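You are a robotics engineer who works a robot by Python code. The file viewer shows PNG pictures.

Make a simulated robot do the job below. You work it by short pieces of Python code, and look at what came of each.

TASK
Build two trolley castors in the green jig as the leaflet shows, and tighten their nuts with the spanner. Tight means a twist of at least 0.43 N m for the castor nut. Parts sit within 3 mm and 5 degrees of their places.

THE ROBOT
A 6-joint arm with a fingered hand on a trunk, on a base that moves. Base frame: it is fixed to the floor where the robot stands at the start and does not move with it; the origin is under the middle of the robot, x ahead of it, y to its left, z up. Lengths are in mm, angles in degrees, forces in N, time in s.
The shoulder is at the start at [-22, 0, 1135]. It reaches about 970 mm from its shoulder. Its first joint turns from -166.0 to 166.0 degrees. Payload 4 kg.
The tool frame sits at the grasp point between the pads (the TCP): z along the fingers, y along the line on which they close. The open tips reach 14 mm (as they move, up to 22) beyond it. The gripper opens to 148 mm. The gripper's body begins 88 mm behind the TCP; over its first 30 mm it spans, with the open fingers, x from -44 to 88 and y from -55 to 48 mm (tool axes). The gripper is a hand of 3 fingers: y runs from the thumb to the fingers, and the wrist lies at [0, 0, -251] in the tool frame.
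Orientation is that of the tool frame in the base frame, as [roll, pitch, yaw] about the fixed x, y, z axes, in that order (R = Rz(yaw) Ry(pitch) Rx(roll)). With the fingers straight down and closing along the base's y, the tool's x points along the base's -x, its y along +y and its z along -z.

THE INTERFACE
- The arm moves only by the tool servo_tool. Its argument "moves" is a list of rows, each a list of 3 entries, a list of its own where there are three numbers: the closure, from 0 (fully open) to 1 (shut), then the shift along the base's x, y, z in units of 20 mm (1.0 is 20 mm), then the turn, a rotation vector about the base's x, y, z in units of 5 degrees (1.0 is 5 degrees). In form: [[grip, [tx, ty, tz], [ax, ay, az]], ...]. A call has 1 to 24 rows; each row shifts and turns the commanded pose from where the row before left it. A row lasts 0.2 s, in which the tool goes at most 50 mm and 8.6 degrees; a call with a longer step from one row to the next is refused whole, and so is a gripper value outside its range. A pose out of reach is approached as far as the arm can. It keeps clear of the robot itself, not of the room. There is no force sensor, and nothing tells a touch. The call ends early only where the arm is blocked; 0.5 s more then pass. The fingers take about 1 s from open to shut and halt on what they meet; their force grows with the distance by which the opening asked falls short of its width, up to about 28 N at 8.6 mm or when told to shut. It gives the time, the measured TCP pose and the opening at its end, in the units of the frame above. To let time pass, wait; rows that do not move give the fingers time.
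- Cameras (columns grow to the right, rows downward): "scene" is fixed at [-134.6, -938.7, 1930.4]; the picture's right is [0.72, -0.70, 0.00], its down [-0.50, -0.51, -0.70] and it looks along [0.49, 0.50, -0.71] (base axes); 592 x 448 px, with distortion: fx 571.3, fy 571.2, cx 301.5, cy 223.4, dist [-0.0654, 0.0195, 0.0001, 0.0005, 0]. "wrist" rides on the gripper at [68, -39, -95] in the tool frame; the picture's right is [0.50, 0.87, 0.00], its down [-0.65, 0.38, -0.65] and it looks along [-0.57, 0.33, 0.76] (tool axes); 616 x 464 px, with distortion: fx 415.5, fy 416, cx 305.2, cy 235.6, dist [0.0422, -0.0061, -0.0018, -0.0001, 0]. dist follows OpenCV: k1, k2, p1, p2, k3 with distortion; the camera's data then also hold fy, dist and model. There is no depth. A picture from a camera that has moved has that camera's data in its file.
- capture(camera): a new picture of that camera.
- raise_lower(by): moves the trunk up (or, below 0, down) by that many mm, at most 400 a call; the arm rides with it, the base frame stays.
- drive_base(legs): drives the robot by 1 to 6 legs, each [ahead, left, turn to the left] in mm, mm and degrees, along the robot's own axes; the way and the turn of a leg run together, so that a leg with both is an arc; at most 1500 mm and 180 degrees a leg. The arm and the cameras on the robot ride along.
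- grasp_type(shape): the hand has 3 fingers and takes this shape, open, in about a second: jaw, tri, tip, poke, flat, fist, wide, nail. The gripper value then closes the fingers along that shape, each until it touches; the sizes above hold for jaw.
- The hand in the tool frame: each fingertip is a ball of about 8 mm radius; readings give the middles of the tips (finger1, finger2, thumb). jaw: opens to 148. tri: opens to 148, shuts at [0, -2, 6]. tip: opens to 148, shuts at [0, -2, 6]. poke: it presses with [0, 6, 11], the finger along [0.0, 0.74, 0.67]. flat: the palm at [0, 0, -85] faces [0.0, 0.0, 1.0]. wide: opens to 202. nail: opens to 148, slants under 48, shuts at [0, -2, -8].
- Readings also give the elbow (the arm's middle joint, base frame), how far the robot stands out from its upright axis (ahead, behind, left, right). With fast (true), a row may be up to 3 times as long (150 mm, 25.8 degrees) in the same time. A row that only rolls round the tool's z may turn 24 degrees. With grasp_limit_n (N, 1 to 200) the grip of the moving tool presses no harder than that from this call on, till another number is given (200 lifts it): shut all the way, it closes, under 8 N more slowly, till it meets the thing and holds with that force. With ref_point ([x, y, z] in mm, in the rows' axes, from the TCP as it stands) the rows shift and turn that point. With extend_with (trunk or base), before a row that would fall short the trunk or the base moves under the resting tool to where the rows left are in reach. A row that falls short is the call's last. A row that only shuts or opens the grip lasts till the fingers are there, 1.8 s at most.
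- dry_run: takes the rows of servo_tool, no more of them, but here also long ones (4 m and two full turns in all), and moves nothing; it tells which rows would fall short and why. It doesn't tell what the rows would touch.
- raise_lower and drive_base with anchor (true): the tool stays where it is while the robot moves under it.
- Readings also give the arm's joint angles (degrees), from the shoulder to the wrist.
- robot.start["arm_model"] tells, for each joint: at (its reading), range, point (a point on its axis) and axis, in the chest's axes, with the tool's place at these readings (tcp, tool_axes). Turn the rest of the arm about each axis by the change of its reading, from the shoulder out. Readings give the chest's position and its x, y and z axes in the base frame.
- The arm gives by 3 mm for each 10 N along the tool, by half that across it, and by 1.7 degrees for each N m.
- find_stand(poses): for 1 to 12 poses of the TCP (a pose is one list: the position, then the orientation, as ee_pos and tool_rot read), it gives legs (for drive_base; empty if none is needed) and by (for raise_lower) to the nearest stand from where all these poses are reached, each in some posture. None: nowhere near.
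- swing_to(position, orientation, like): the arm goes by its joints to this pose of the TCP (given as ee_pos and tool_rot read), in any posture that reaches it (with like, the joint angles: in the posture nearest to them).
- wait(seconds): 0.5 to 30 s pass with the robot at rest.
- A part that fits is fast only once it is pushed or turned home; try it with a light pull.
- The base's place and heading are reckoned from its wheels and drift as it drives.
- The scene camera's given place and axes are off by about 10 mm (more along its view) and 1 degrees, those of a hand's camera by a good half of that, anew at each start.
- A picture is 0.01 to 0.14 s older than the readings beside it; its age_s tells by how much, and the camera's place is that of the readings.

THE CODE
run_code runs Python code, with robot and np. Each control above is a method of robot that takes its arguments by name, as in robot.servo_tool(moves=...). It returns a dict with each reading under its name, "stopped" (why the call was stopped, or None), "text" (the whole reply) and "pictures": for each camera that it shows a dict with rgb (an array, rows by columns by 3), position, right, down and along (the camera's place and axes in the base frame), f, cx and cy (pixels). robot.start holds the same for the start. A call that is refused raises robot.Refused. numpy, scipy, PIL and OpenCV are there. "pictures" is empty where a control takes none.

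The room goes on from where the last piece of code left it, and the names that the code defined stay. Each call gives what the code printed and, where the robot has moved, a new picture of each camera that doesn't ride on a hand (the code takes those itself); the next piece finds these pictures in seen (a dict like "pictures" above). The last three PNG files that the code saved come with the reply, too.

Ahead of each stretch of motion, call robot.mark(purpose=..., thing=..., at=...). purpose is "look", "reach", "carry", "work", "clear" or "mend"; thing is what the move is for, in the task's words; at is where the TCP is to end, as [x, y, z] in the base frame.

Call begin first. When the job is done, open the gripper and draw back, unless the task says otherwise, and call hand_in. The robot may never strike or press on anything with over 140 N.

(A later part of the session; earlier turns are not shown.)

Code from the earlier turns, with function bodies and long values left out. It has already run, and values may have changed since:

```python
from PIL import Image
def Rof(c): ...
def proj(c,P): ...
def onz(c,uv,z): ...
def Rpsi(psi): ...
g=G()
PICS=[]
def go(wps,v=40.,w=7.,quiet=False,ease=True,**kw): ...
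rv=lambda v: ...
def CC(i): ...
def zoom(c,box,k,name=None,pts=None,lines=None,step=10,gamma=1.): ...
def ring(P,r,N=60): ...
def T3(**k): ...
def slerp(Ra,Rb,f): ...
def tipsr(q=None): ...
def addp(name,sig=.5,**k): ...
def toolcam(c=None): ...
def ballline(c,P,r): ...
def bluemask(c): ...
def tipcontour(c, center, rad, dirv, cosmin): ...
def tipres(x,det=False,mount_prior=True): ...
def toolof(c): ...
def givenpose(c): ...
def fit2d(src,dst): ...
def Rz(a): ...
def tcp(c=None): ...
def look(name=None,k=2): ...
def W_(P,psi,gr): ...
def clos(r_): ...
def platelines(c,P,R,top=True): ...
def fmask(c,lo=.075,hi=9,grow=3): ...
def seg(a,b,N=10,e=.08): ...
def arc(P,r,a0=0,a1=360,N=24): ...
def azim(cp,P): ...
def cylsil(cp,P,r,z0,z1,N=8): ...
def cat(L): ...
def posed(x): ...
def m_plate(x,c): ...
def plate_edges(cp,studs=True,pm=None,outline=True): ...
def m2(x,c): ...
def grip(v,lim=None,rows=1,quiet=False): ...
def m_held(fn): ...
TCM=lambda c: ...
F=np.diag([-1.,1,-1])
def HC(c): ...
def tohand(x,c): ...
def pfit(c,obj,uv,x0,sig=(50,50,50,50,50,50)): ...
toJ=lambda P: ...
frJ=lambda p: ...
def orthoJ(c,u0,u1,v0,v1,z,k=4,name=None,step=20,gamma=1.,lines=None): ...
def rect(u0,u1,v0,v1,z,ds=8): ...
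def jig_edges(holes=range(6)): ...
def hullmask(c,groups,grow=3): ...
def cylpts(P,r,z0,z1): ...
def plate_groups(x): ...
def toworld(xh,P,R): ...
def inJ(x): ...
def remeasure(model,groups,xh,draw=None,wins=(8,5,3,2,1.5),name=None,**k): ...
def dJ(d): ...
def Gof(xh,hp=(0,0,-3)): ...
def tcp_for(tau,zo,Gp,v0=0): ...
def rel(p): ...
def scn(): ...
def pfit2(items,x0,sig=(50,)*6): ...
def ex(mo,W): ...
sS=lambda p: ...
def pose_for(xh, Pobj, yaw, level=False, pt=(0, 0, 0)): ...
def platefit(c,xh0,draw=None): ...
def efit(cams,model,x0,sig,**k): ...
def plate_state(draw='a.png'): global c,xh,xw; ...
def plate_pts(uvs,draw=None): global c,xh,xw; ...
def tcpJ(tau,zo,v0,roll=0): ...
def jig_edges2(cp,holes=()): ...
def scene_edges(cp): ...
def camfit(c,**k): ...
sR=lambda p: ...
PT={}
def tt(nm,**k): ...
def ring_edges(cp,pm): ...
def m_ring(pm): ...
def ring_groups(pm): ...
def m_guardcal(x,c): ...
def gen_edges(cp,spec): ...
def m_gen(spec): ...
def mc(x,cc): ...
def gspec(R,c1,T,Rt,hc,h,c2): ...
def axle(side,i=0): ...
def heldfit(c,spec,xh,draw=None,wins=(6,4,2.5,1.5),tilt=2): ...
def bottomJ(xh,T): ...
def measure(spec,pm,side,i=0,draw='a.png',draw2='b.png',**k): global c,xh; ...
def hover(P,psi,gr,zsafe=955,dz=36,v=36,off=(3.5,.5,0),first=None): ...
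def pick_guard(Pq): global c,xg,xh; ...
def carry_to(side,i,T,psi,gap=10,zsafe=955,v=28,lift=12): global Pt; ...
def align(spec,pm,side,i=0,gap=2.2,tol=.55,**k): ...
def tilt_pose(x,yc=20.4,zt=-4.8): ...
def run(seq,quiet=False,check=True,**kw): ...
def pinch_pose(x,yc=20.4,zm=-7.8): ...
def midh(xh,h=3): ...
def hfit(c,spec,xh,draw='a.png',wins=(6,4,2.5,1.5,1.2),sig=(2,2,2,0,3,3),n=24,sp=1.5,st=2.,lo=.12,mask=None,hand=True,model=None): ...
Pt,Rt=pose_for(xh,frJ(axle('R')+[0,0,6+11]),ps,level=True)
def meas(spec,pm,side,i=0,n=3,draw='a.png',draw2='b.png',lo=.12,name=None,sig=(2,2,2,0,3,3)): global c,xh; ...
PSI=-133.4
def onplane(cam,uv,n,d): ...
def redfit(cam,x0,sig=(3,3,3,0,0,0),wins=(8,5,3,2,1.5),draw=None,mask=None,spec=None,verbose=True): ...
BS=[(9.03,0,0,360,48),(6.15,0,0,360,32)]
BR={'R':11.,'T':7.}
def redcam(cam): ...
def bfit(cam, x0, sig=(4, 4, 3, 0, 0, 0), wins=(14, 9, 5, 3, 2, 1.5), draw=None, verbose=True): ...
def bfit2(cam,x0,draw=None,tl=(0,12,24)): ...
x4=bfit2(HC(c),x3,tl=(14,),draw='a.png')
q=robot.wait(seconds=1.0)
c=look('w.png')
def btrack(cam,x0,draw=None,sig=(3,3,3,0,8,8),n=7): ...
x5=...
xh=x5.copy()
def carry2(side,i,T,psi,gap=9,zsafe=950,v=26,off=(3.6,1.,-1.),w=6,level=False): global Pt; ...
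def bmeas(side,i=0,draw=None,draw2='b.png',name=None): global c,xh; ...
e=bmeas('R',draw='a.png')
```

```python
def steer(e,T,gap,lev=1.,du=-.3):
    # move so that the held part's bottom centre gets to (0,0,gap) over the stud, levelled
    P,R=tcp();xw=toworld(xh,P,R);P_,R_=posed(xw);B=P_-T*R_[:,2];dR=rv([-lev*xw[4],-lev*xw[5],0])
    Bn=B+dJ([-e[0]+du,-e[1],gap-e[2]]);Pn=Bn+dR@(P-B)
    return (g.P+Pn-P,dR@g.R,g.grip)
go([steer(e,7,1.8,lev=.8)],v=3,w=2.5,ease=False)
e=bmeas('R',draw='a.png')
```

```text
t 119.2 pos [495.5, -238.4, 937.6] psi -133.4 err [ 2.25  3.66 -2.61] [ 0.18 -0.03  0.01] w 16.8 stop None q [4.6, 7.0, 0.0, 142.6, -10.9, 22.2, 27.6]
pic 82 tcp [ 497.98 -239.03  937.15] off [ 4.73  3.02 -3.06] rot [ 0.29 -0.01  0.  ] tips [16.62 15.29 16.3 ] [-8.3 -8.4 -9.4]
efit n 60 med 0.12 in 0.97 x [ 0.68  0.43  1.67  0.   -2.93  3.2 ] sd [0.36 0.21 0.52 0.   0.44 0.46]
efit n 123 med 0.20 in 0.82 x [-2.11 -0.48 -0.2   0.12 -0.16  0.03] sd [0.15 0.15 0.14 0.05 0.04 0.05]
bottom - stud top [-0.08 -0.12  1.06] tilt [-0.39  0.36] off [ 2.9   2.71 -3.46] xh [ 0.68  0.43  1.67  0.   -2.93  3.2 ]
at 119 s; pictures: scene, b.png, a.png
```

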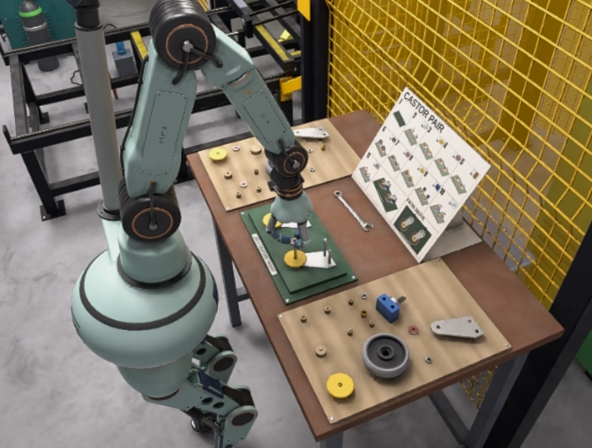

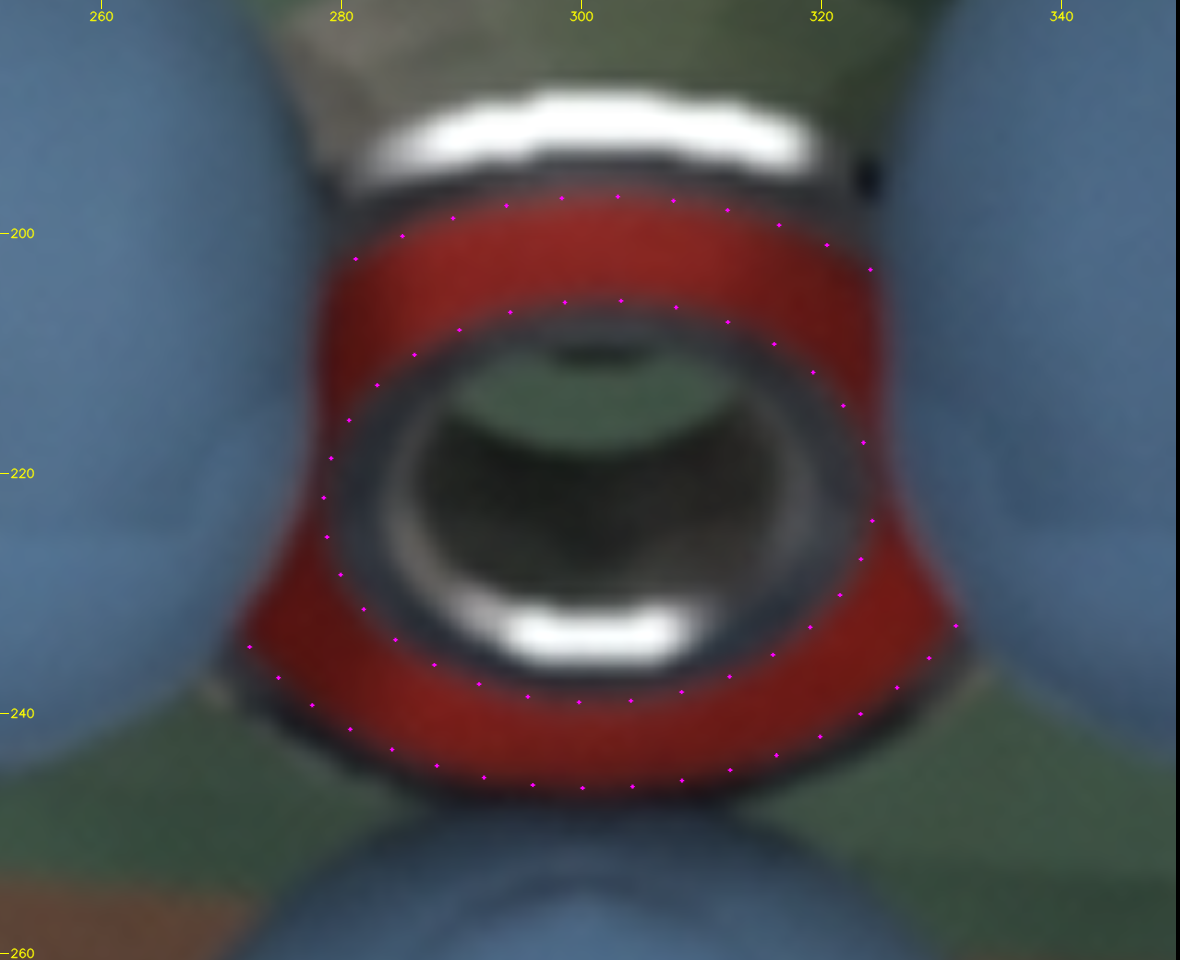

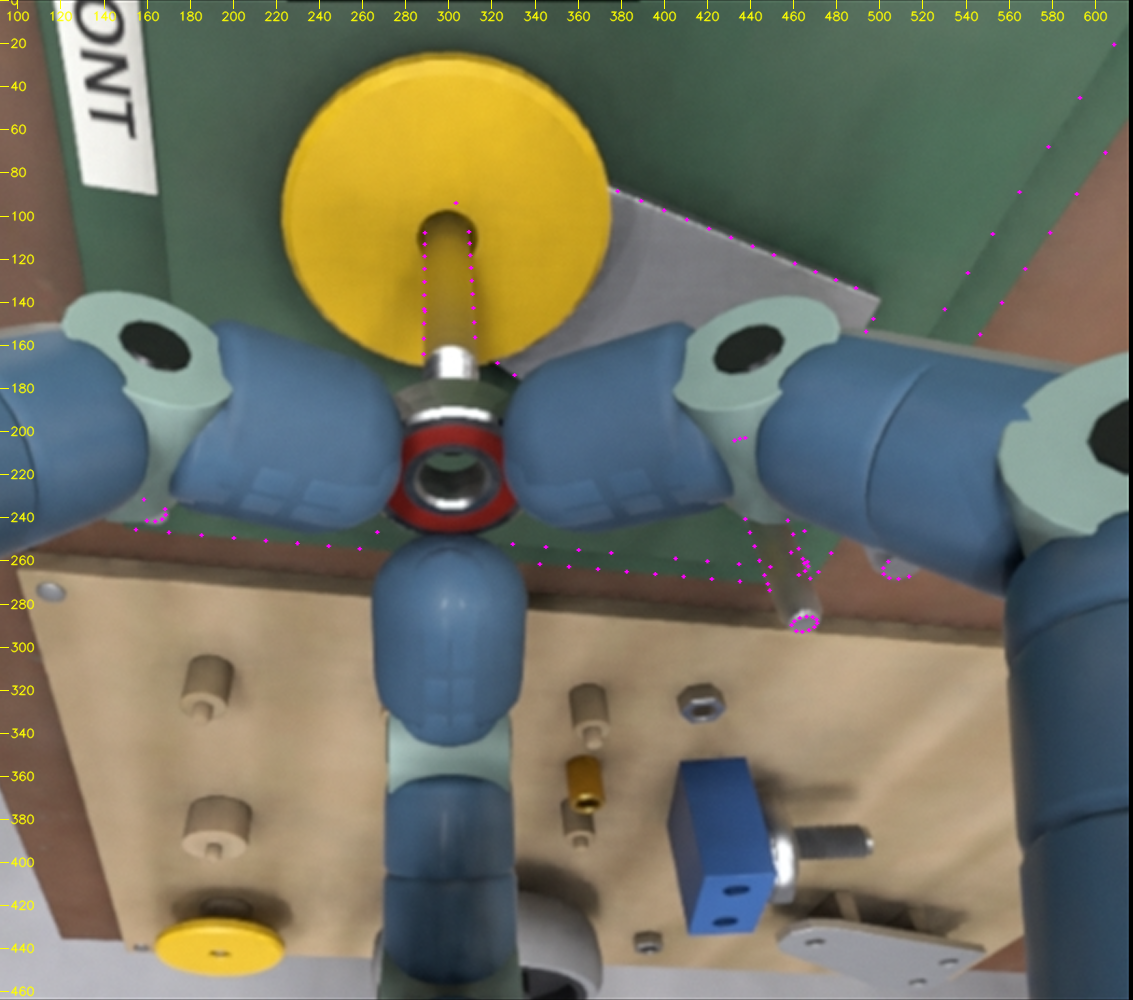

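```python
robot.mark(purpose='carry',thing='first bearing (right castor)',at=[float(v) for v in frJ([0,0,17])])
go([(g.P+dJ([-.3,0,-10]),g.R,g.grip)],v=3.4,ease=False)
e=bmeas('R',draw=None,name='w.png')
```

```text
t 120.1 pos [495.2, -240.0, 928.1] psi -133.5 err [ 2.23  1.95 -2.11] [ 0.39 -0.1  -0.1 ] w 16.3 stop None q [4.8, 8.5, 0.0, 142.8, -11.7, 20.4, 28.3]
pic 83 tcp [ 497.2  -240.01  928.11] off [ 4.23  1.94 -2.1 ] rot [ 0.38 -0.06  0.03] tips [15.43 16.19 15.2 ] [-8.  -8.3 -8.1]
efit n 58 med 0.14 in 0.95 x [ 0.35  0.07  1.93  0.   -1.81  3.36] sd [0.36 0.22 0.53 0.   0.44 0.47]
efit n 132 med 0.21 in 0.86 x [-0.92 -0.3  -0.39 -0.15  0.02  0.07] sd [0.12 0.12 0.12 0.04 0.03 0.04]
bottom - stud top [ 0.45 -0.76 -7.54] tilt [-1.24 -0.44] off [ 3.37  1.4  -2.29] xh [ 0.35  0.07  1.93  0.   -1.81  3.36]
at 120 s; pictures: scene, w.png, b.png
```

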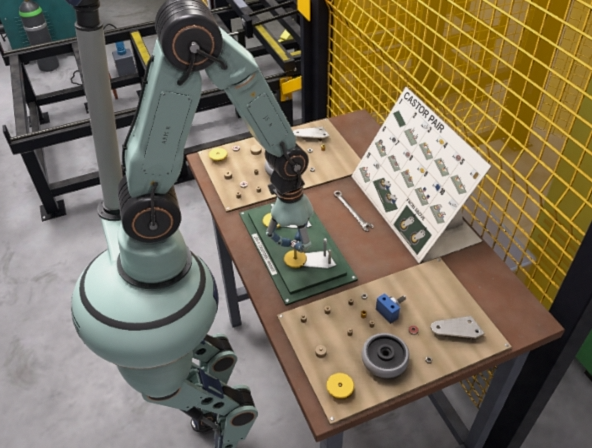

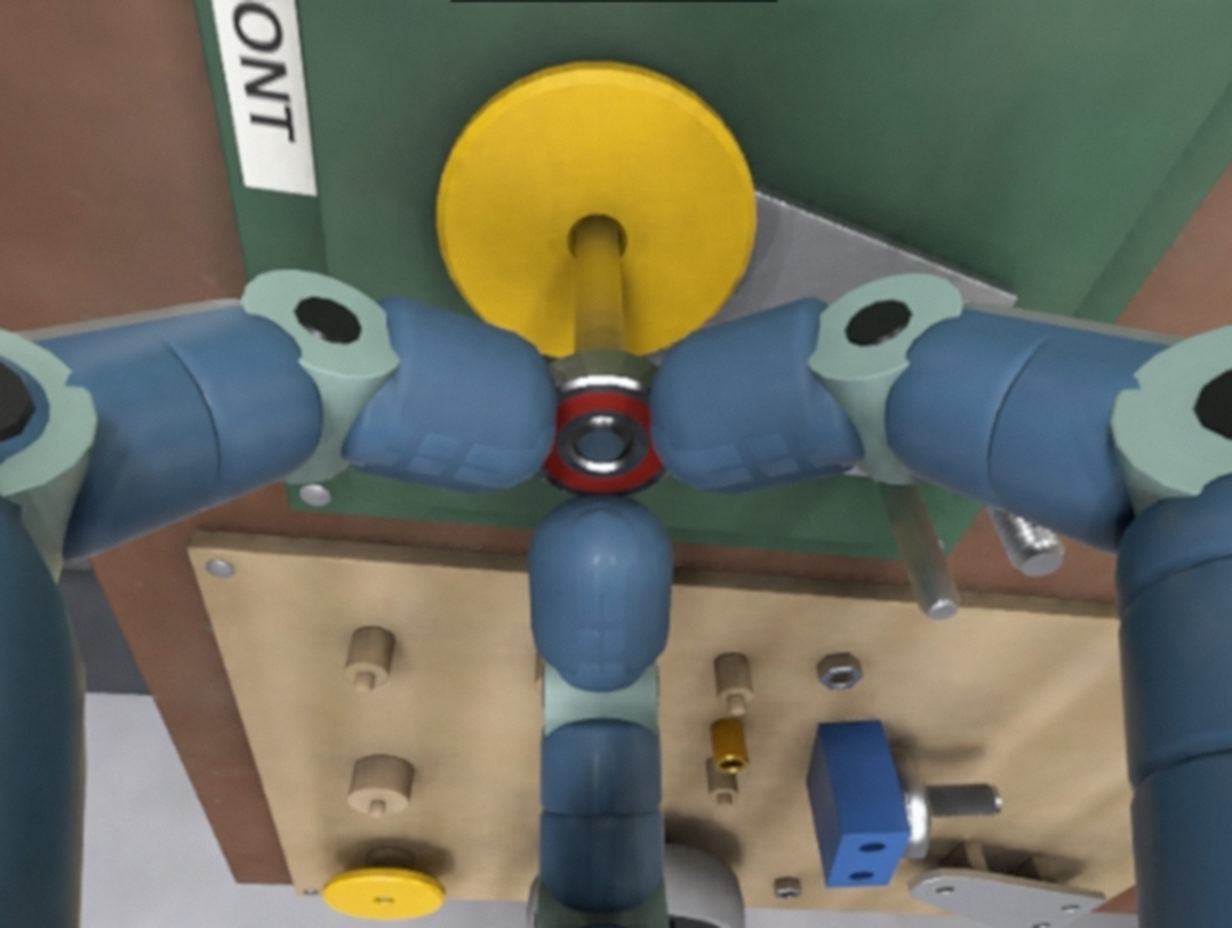

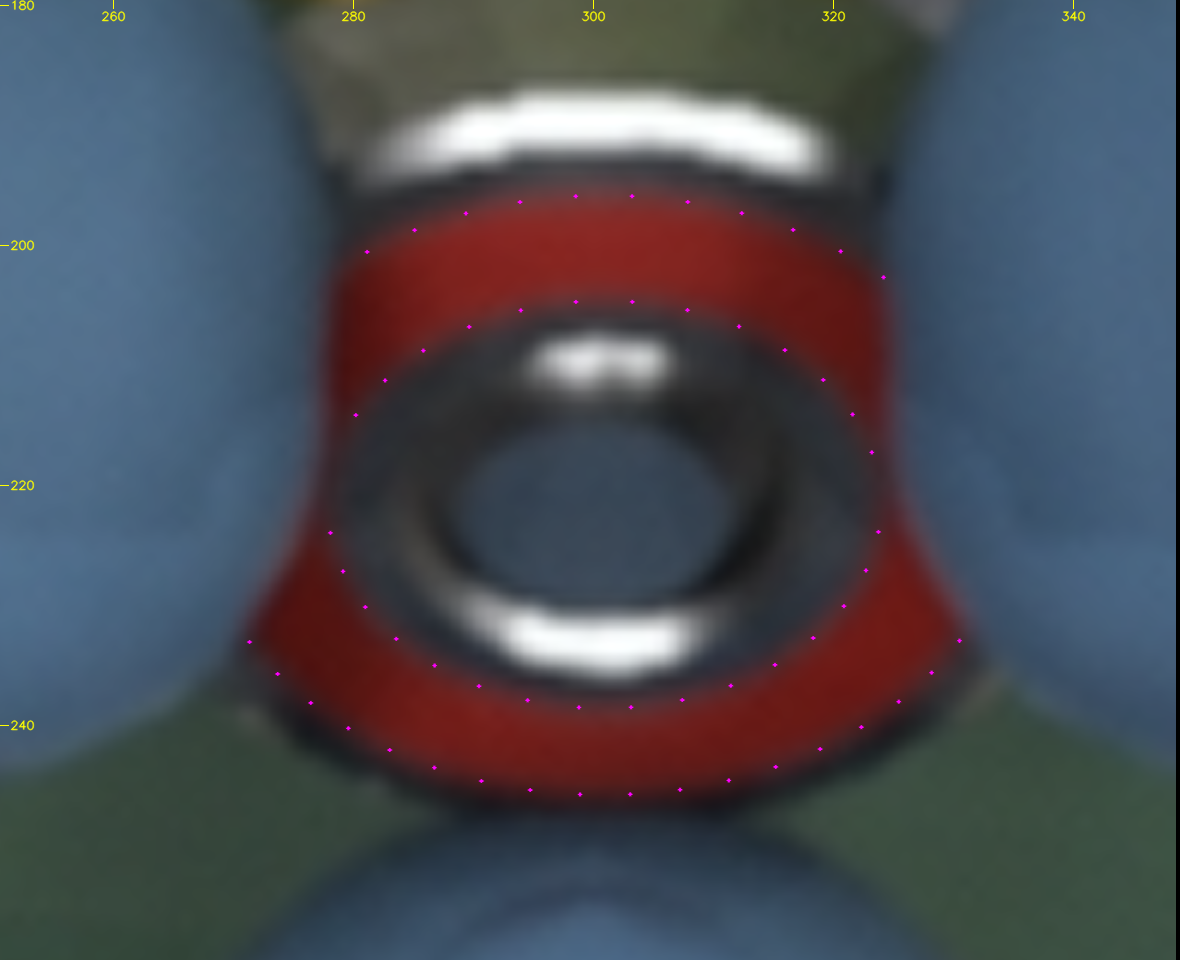

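```python
go([(g.P+dJ([-e[0]-.9,-e[1]*.7,-49.5-e[2]]),g.R,g.grip)],v=9)
e=bmeas('R',draw=None,draw2=None)
robot.mark(purpose='clear',thing='first bearing (right castor)',at=[float(v) for v in frJ([0,0,85])])
grip(.79)
c=look('w.png');c=camfit(c);xb=bfit(c,np.r_[frJ([0,0,17.5]),0,0,0],sig=(3,3,3,0,3,3));print(toJ(xb[:3]),xb[4:])
```

```text
t 121.6 pos [493.8, -239.1, 886.6] psi -133.5 err [ 1.9   1.86 -1.65] [ 0.39 -0.1  -0.1 ] w 16.5 stop None q [4.6, 16.4, 0.0, 143.6, -19.7, 12.2, 36.8]
pic 84 tcp [ 496.4  -238.15  885.84] off [ 4.49  2.81 -2.4 ] rot [ 0.29 -0.04  0.06] tips [15.38 16.05 15.2 ] [-8.9 -7.4 -8.1]
efit n 43 med 0.14 in 0.91 x [ 1.49  0.96  0.66  0.   -1.71  3.6 ] sd [0.49 0.3  0.69 0.   0.54 0.71]
efit n 143 med 0.27 in 0.76 x [-0.66 -0.07  1.14  0.05 -0.11 -0.1 ] sd [0.12 0.09 0.09 0.04 0.03 0.04]
bottom - stud top [ -0.52  -0.16 -49.73] tilt [-1.01 -0.77] off [ 3.86  2.84 -1.36] xh [ 1.49  0.96  0.66  0.   -1.71  3.6 ]
t 122.8 pos [493.8, -239.0, 887.0] psi -133.4 err [ 1.9   1.96 -1.25] [ 0.32 -0.17  0.01] w 30.8 stop None q [4.6, 16.3, 0.0, 143.6, -19.7, 12.2, 36.8]
pic 85 tcp [ 496.32 -237.98  886.26] off [ 4.42  2.99 -1.99] rot [ 0.27 -0.08  0.03] tips [22.91 22.85 23.9 ] [-7.6 -7.9 -7.6]
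efit n 177 med 0.29 in 0.74 x [-0.53 -0.65  0.24  0.23 -0.06 -0.12] sd [0.08 0.08 0.08 0.03 0.03 0.03]
efit n 66 med 0.10 in 0.98 x [ 495.41 -240.33  885.57    0.     -0.36   -0.07] sd [0.05 0.23 0.25 0.   0.4  0.32]
[-0.23 -0.26 16.9 ] [-0.36 -0.07]
at 123 s; pictures: scene, w.png
```

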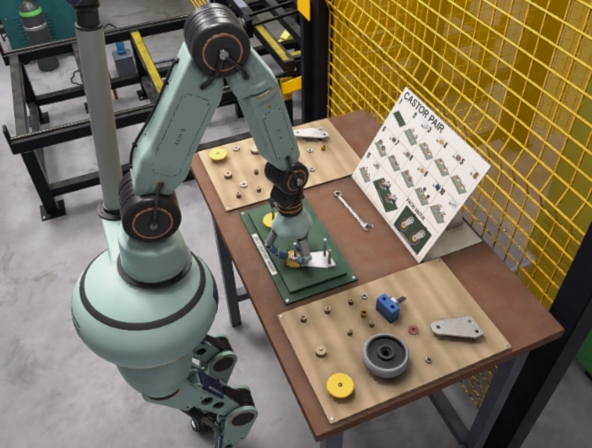

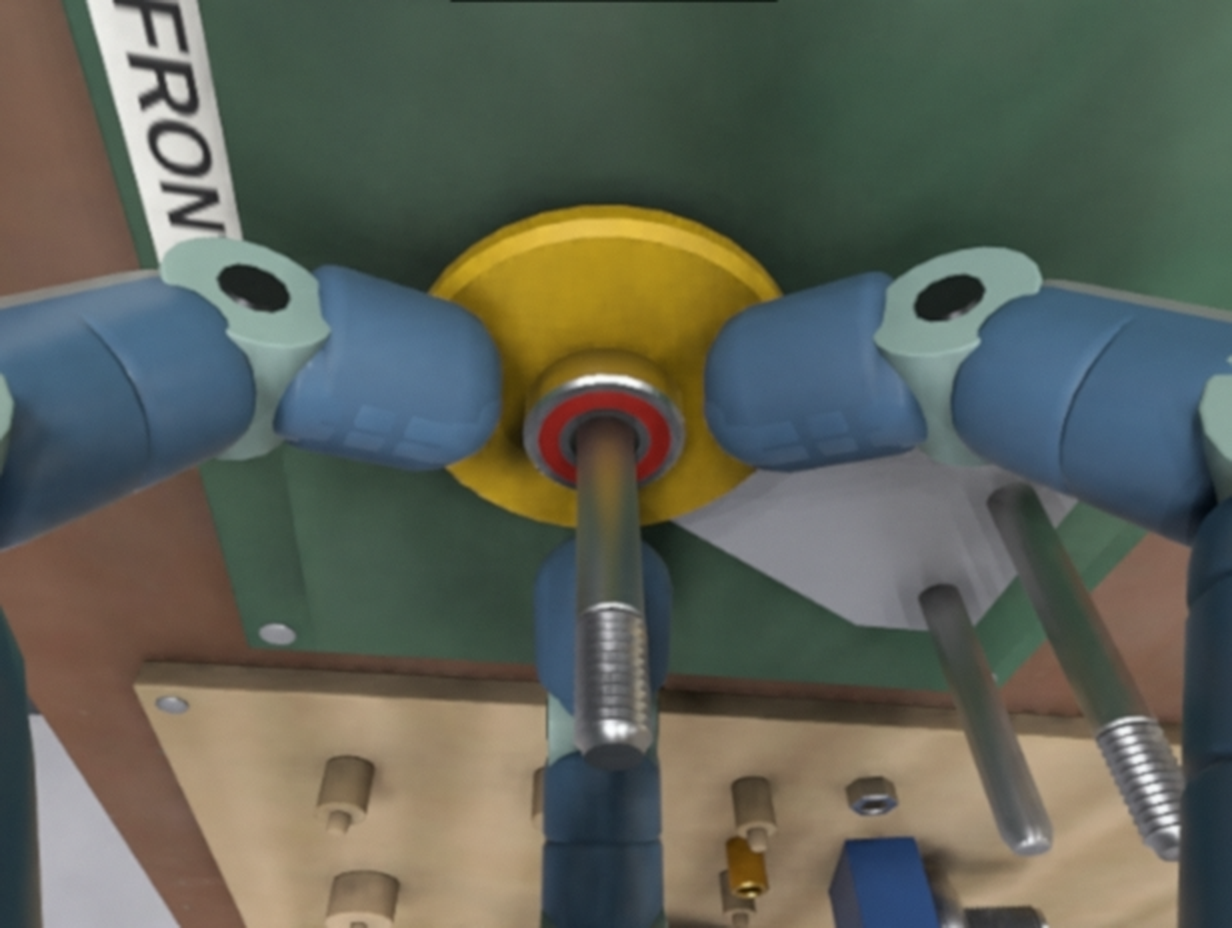

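```python
SC=scn()
print(PT.keys())
Lb2=onz(SC,sS((370,343)),863.3) if False else None
for k_,v_ in PT.items(): print(k_,np.round(v_,1),toJ(np.array(v_)))
cen=frJ([60,390,-12])
for i in range(len(PICS)):
    ci=CC(i)
    if PICS[i].get('cam','wrist')!='wrist': continue
    Q=(np.array(PT['Lb1'])-ci['position'])@Rof(ci)[2];uv=proj(ci,PT['Lb1'])[0]
    if Q>0 and 20<uv[0]<596 and 20<uv[1]<444: print(i,uv.round(),round(Q),toJ(ci['position']).round())
orthoJ(SC,-120,260,240,560,-5,k=3,name='a.png')
```

```text
dict_keys(['Ry1', 'Ry2', 'Ly1', 'Ly2', 'Rb1', 'Rb2', 'Lb1', 'Lb2', 'Rsp', 'Lsp', 'Rn1', 'Rn2', 'Ln1', 'Ln2', 'Rw', 'Lw'])
Ry1 [ 354.5 -463.3  875.9] [ -49.98 -259.26    7.23]
Ry2 [ 319.9 -551.9  877. ] [ -49.91 -354.46    8.37]
Ly1 [591.1 142.1 873.6] [-50.76 390.76   4.94]
Ly2 [639.7 248.1 858.5] [-44.18 507.12 -10.12]
Rb1 [ 404.5 -409.6  863.6] [ -23.02 -191.03   -5.07]
Rb2 [ 541.5 -569.8  862.7] [ 162.98 -290.13   -5.99]
Lb1 [598.8  77.5 863.9] [-20.01 333.33  -4.81]
Lb2 [697.9 233.4 856.1] [ 15.35 514.69 -12.55]
Rsp [ 493.8 -464.2  872.7] [  79.98 -209.29    4.03]
Lsp [878.3  34.3 871.1] [255.95 395.14   2.4 ]
Rn1 [ 536.3 -429.5  862.9] [ 106.87 -161.48   -5.79]
Rn2 [ 502.6 -641.1  863.3] [ 152.79 -370.75   -5.39]
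Ln1 [783.5 -13.5 862.1] [185.17 316.1   -6.55]
Ln2 [843.8  56.7 861.9] [215.72 403.41  -6.8 ]
Rw [ 433.5 -575.   897.5] [  64.31 -334.41   28.85]
Lw [722.   47.8 887.5] [105.59 350.68  18.82]
17 [42. 85.] 95 [112.  23. 187.]
33 [143. 358.] 310 [215. 154. 173.]
34 [108. 414.] 271 [224. 172. 127.]
35 [128. 369.] 287 [217. 179. 155.]
42 [350. 257.] 190 [-61. 460. 132.]
43 [351. 306.] 164 [-58. 457. 101.]
44 [351. 306.] 164 [-58. 457. 101.]
45 [352. 282.] 174 [-60. 457. 114.]
64 [299. 246.] 88 [ -6.  11. 181.]
at 123 s; pictures: a.png
```

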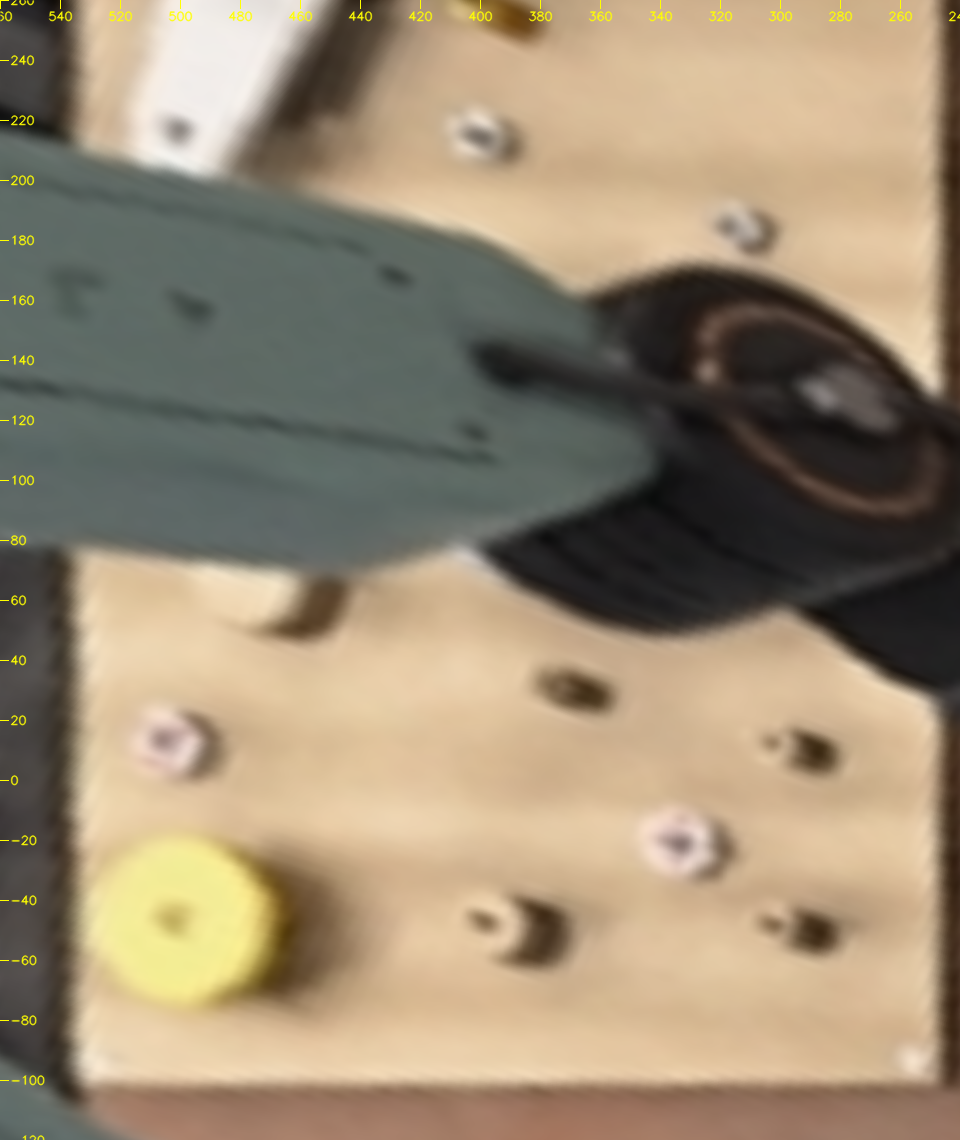

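```python
Pb=frJ([-20.5,333.3,-5.3])
robot.mark(purpose='reach',thing='first bearing (left castor)',at=[float(v) for v in Pb-[0,0,3]])
def leave_to(P,psi,gr,zs=948,off=(3.3,1,-1.5),v=38,zend=None,pre=22):
    # straight up out of the stud, across, and down to P
    P=np.array(P,float);Rt=Rpsi(psi) if np.isscalar(psi) else psi;d=P[:2]-g.P[:2];L=np.linalg.norm(d);u_=d/L;P0=g.P.copy();g.off=np.array(off,float);wps=[]
    if P0[2]<zs-9: wps.append((np.r_[P0[:2],zs-8],g.R,g.grip))
    wps.append((np.r_[P0[:2]+25*u_,max(zs+3,P0[2])],slerp(g.R,Rt,25/L),g.grip+(gr-g.grip)*.3))
    if P[2]<zs-15: wps.append(W_(np.r_[P[:2]-pre*u_,zs-6],Rt,gr))
    wps.append(W_(P,Rt,gr));return go(wps,v=v)
leave_to(Pb+[0,0,22],PSI,.79)
c=look('w.png');xb=bfit(c,np.r_[Pb,0,0,0],draw=None);xh=tohand(xb,c);xh[3]=0;print(xb,xh)
```

```text
t 125.8 pos [601.0, 80.4, 884.0] psi -133.5 err [ 6.    3.79 -2.87] [-0.15  0.28 -0.1 ] w 30.9 stop None q [-45.7, 26.9, 0.0, 123.4, -11.7, 25.5, 78.4]
pic 86 tcp [601.97  79.53 884.52] off [ 6.96  2.92 -2.35] rot [ 0.04  0.25 -0.11] tips [23.17 22.85 23.9 ] [-7.7 -7.9 -7.6]
efit n 80 med 0.12 in 1.00 x [598.59  77.17 863.24   0.     0.     0.  ] sd [0.04 0.13 0.21 0.   0.   0.  ]
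[598.59  77.17 863.24   0.     0.     0.  ] [  3.99  -0.75 -21.29   0.     0.21   0.14]
at 126 s; pictures: scene, w.png
```

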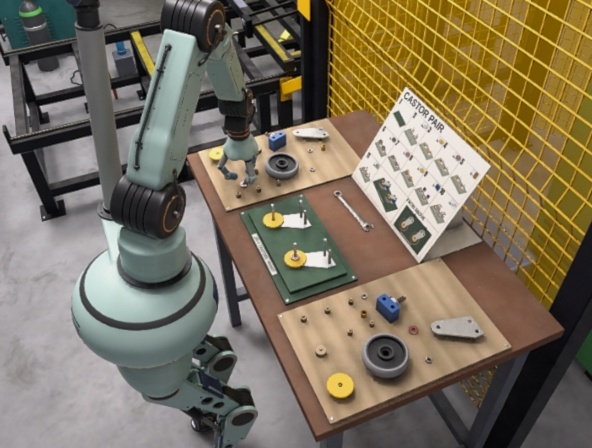

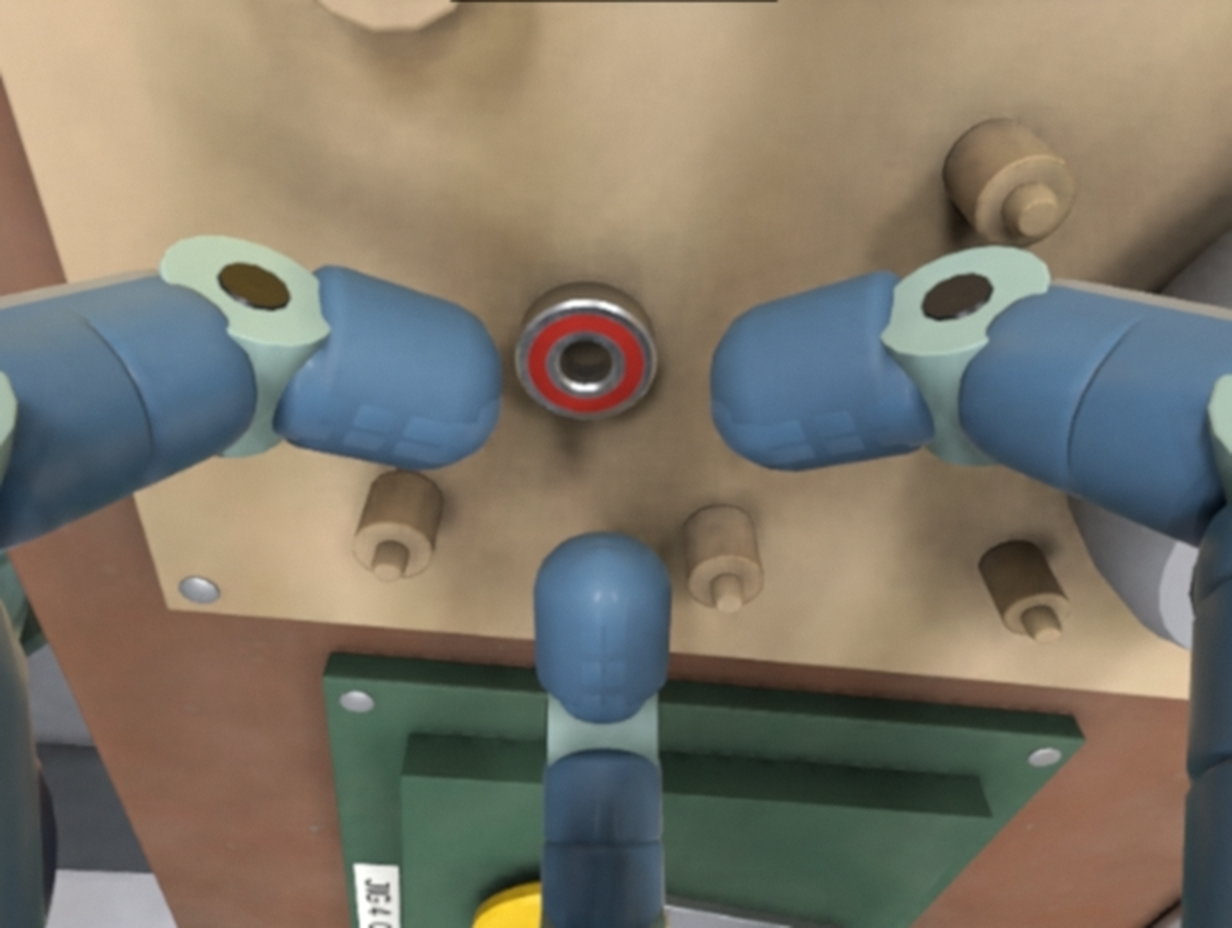

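```python
def nudge(xh,tgt,du=0):
    Rh=g.R@F;return g.P+Rh@(np.array(xh[:3])-tgt)+dJ([du,0,0])
Pn=nudge(xh,[.4,.2,3.],-.6)
go([(np.r_[Pn[:2],Pn[2]+12],g.R,g.grip),(Pn,g.R,g.grip)],v=8)
c=look();xh=bfit(HC(c),[0,0,3,0,0,0]);print(xh)
```

```text
t 127.2 pos [593.6, 75.8, 860.3] psi -133.4 err [ 2.31  0.93 -2.28] [ 0.07  0.07 -0.  ] w 30.9 stop None q [-45.3, 29.7, 0.0, 124.7, -13.7, 21.3, 80.1]
pic 87 tcp [595.41  76.58 860.52] off [ 4.11  1.7  -2.06] rot [ 0.02  0.12 -0.09] tips [23.17 22.85 23.9 ] [-7.7 -7.9 -7.6]
efit n 80 med 0.05 in 1.00 x [-2.06  0.26  2.72  0.    0.    0.  ] sd [0.09 0.06 0.13 0.   0.   0.  ]
[-2.06  0.26  2.72  0.    0.    0.  ]
at 127 s; pictures: scene
```

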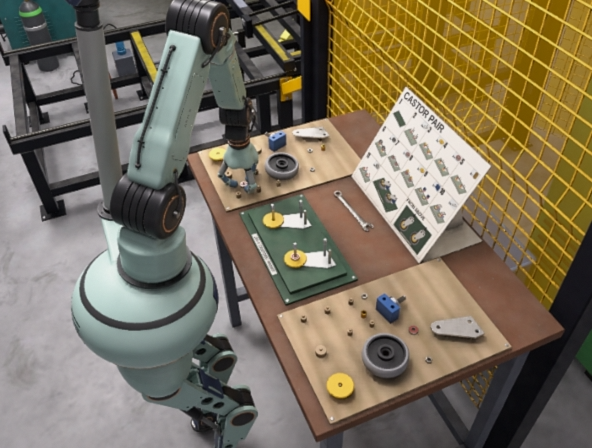

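```python
go([(nudge(xh,[0,.2,3.2]),g.R,g.grip)],v=4,ease=False)
grip(1.,2)
c=look();xh=btrack(HC(c),[.4,.3,3,0,0,0],n=5);print(xh)
assert 15<g.last['width']<21
robot.mark(purpose='carry',thing='first bearing (left castor)',at=[float(v) for v in frJ(axle('L')+[0,0,11])])
go([(g.P+[0,0,24],g.R,g.grip)],v=8)
c=look('w.png');xh=btrack(HC(c),xh,n=5,draw='b.png');print(xh,g.last['width'])
```

```text
t 127.9 pos [596.1, 77.6, 860.1] psi -133.4 err [ 3.35  1.27 -2.  ] [-0.    0.14 -0.  ] w 30.9 stop None q [-45.4, 30.0, 0.0, 124.3, -13.7, 21.4, 80.2]
t 129.0 pos [595.4, 78.0, 860.6] psi -133.4 err [ 2.65  1.67 -1.5 ] [ 0.07  0.07 -0.  ] w 17.9 stop None q [-45.4, 29.8, 0.0, 124.4, -13.6, 21.5, 80.1]
pic 88 tcp [597.6  78.  861.9] off [ 4.85  1.67 -0.2 ] rot [ 0.08  0.03 -0.13] tips [17.22 14.98 16.81] [-8.6 -8.  -8.7]
efit n 70 med 0.08 in 0.96 x [-0.84  0.05  3.31  0.    0.12 -0.31] sd [0.22 0.13 0.31 0.   0.36 0.4 ]
[-0.84  0.05  3.31  0.    0.12 -0.31]
t 130.3 pos [596.1, 78.6, 885.9] psi -133.4 err [ 3.35  2.27 -0.2 ] [ 0.07  0.07 -0.  ] w 17.2 stop None q [-45.7, 26.4, 0.0, 124.4, -11.9, 24.8, 78.6]
pic 89 tcp [596.24  78.84 884.29] off [ 3.49  2.51 -1.82] rot [ 0.16 -0.01 -0.15] tips [16.83 15.2  16.6 ] [-8.8 -7.5 -8.3]
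efit n 63 med 0.12 in 0.97 x [-0.06 -0.29  2.45  0.    1.18  2.15] sd [0.29 0.18 0.42 0.   0.42 0.45]
[-0.06 -0.29  2.45  0.    1.18  2.15] 17.2
at 130 s; pictures: scene, w.png, b.png
```

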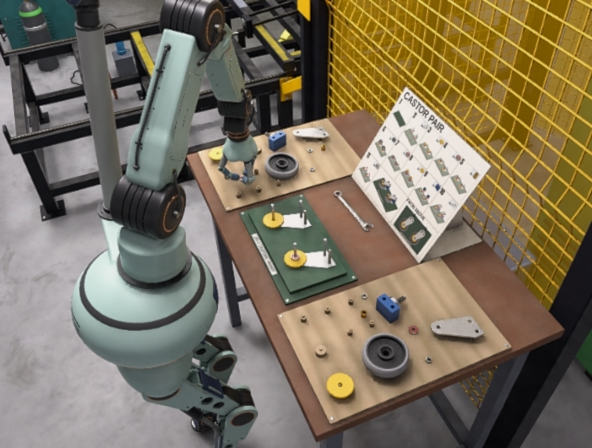

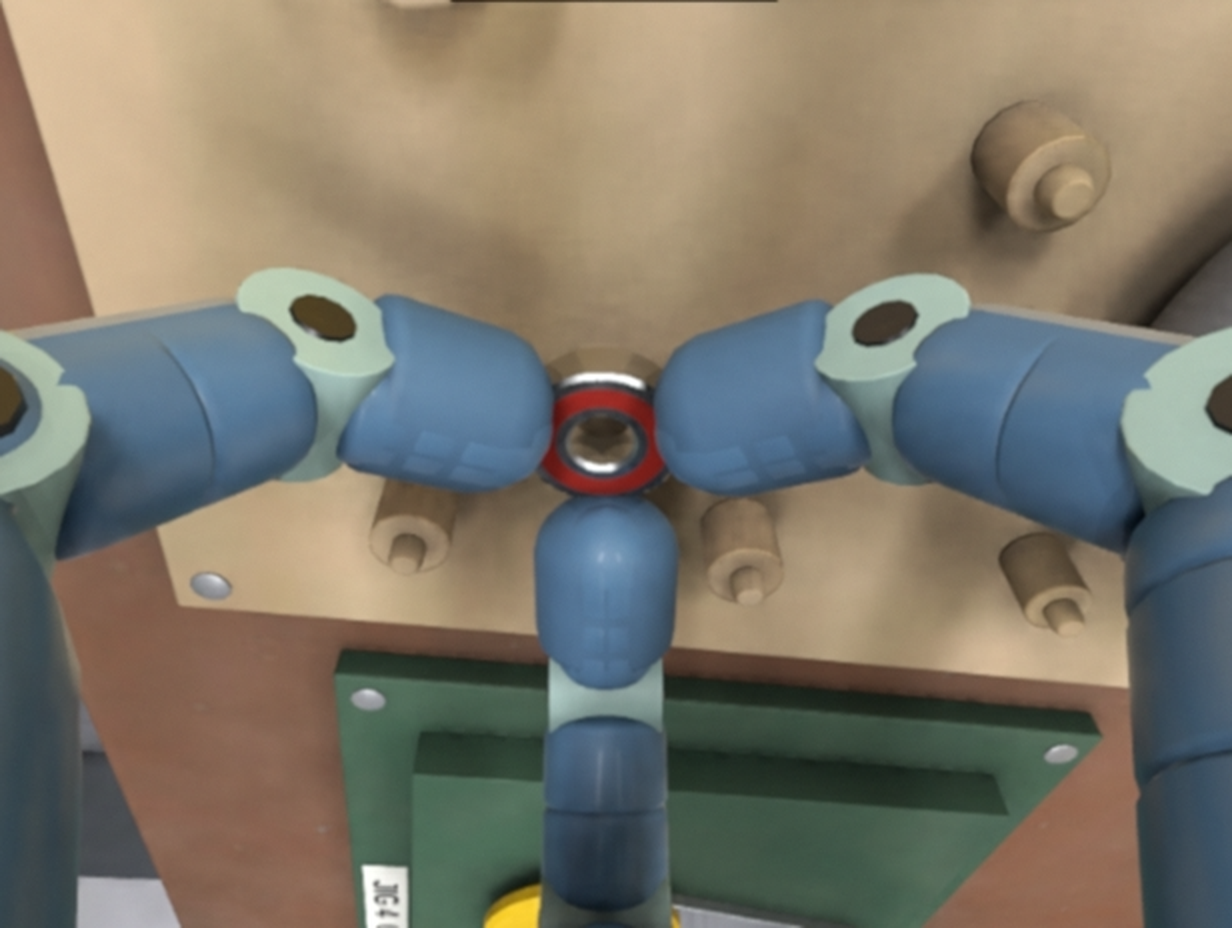

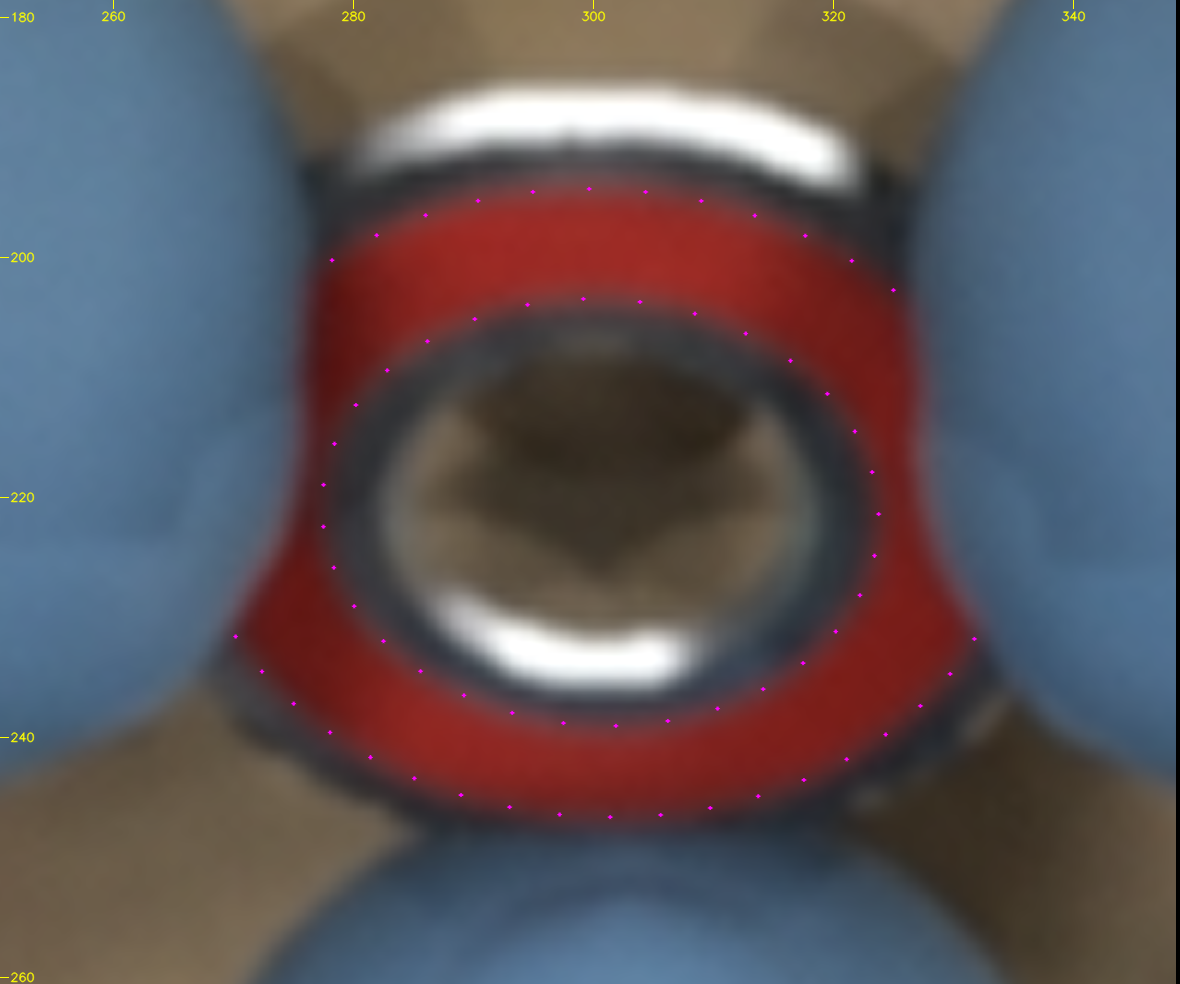

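```python
carry2('L',0,7,PSI,gap=8,off=(3.3,.5,-2))
e=bmeas('L',draw2=None)
assert np.hypot(*e[:2])<5 and .5<xh[2]<4
go([steer(e,7,1.8,lev=.7 if np.hypot(*xh[4:])>3.5 else 0)],v=3.5,w=2.5,ease=False)
e=bmeas('L',draw='a.png')
```

```text
t 132.6 pos [549.0, -100.6, 946.5] psi -133.4 err [2.23 0.87 1.54] [ 0.07  0.07 -0.  ] w 17.1 stop None q [-19.5, 8.0, 0.0, 138.5, -4.9, 27.0, 45.9]
pic 90 tcp [ 550.17 -100.38  944.83] off [ 3.4   1.09 -0.12] rot [ 0.22  0.06 -0.11] tips [16.83 15.2  16.6 ] [-8.8 -7.5 -8.3]
efit n 63 med 0.12 in 0.95 x [-0.05 -0.57  2.4   0.    1.66  0.86] sd [0.3  0.18 0.44 0.   0.44 0.48]
efit n 326 med 0.36 in 0.75 x [ 0.31 -0.21  1.5   0.19  0.08  0.07] sd [0.09 0.08 0.11 0.03 0.03 0.01]
bottom - stud top [-0.2   0.69 11.14] tilt [-0.11 -1.65] off [3.66 1.15 1.18] xh [-0.05 -0.57  2.4   0.    1.66  0.86]
t 133.5 pos [548.8, -101.1, 934.4] psi -133.4 err [ 2.37  0.98 -1.22] [-0.    0.14 -0.  ] w 17.2 stop None q [-19.3, 10.0, 0.0, 138.7, -5.5, 24.9, 46.4]
pic 91 tcp [ 550.79 -101.96  933.63] off [ 4.36  0.11 -1.99] rot [ 0.1   0.19 -0.17] tips [16.83 15.73 16.6 ] [-8.8 -8.4 -8.3]
efit n 62 med 0.13 in 0.98 x [ 0.02 -0.52  2.31  0.    1.5   0.71] sd [0.3  0.18 0.44 0.   0.45 0.49]
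efit n 317 med 0.37 in 0.73 x [0.6  0.21 1.68 0.1  0.03 0.16] sd [0.08 0.07 0.09 0.02 0.02 0.01]
bottom - stud top [ 1.31 -0.26  0.1 ] tilt [-0.32 -1.36] off [ 5.1   0.42 -0.42] xh [ 0.02 -0.52  2.31  0.    1.5   0.71]
at 134 s; pictures: scene, b.png, a.png
```

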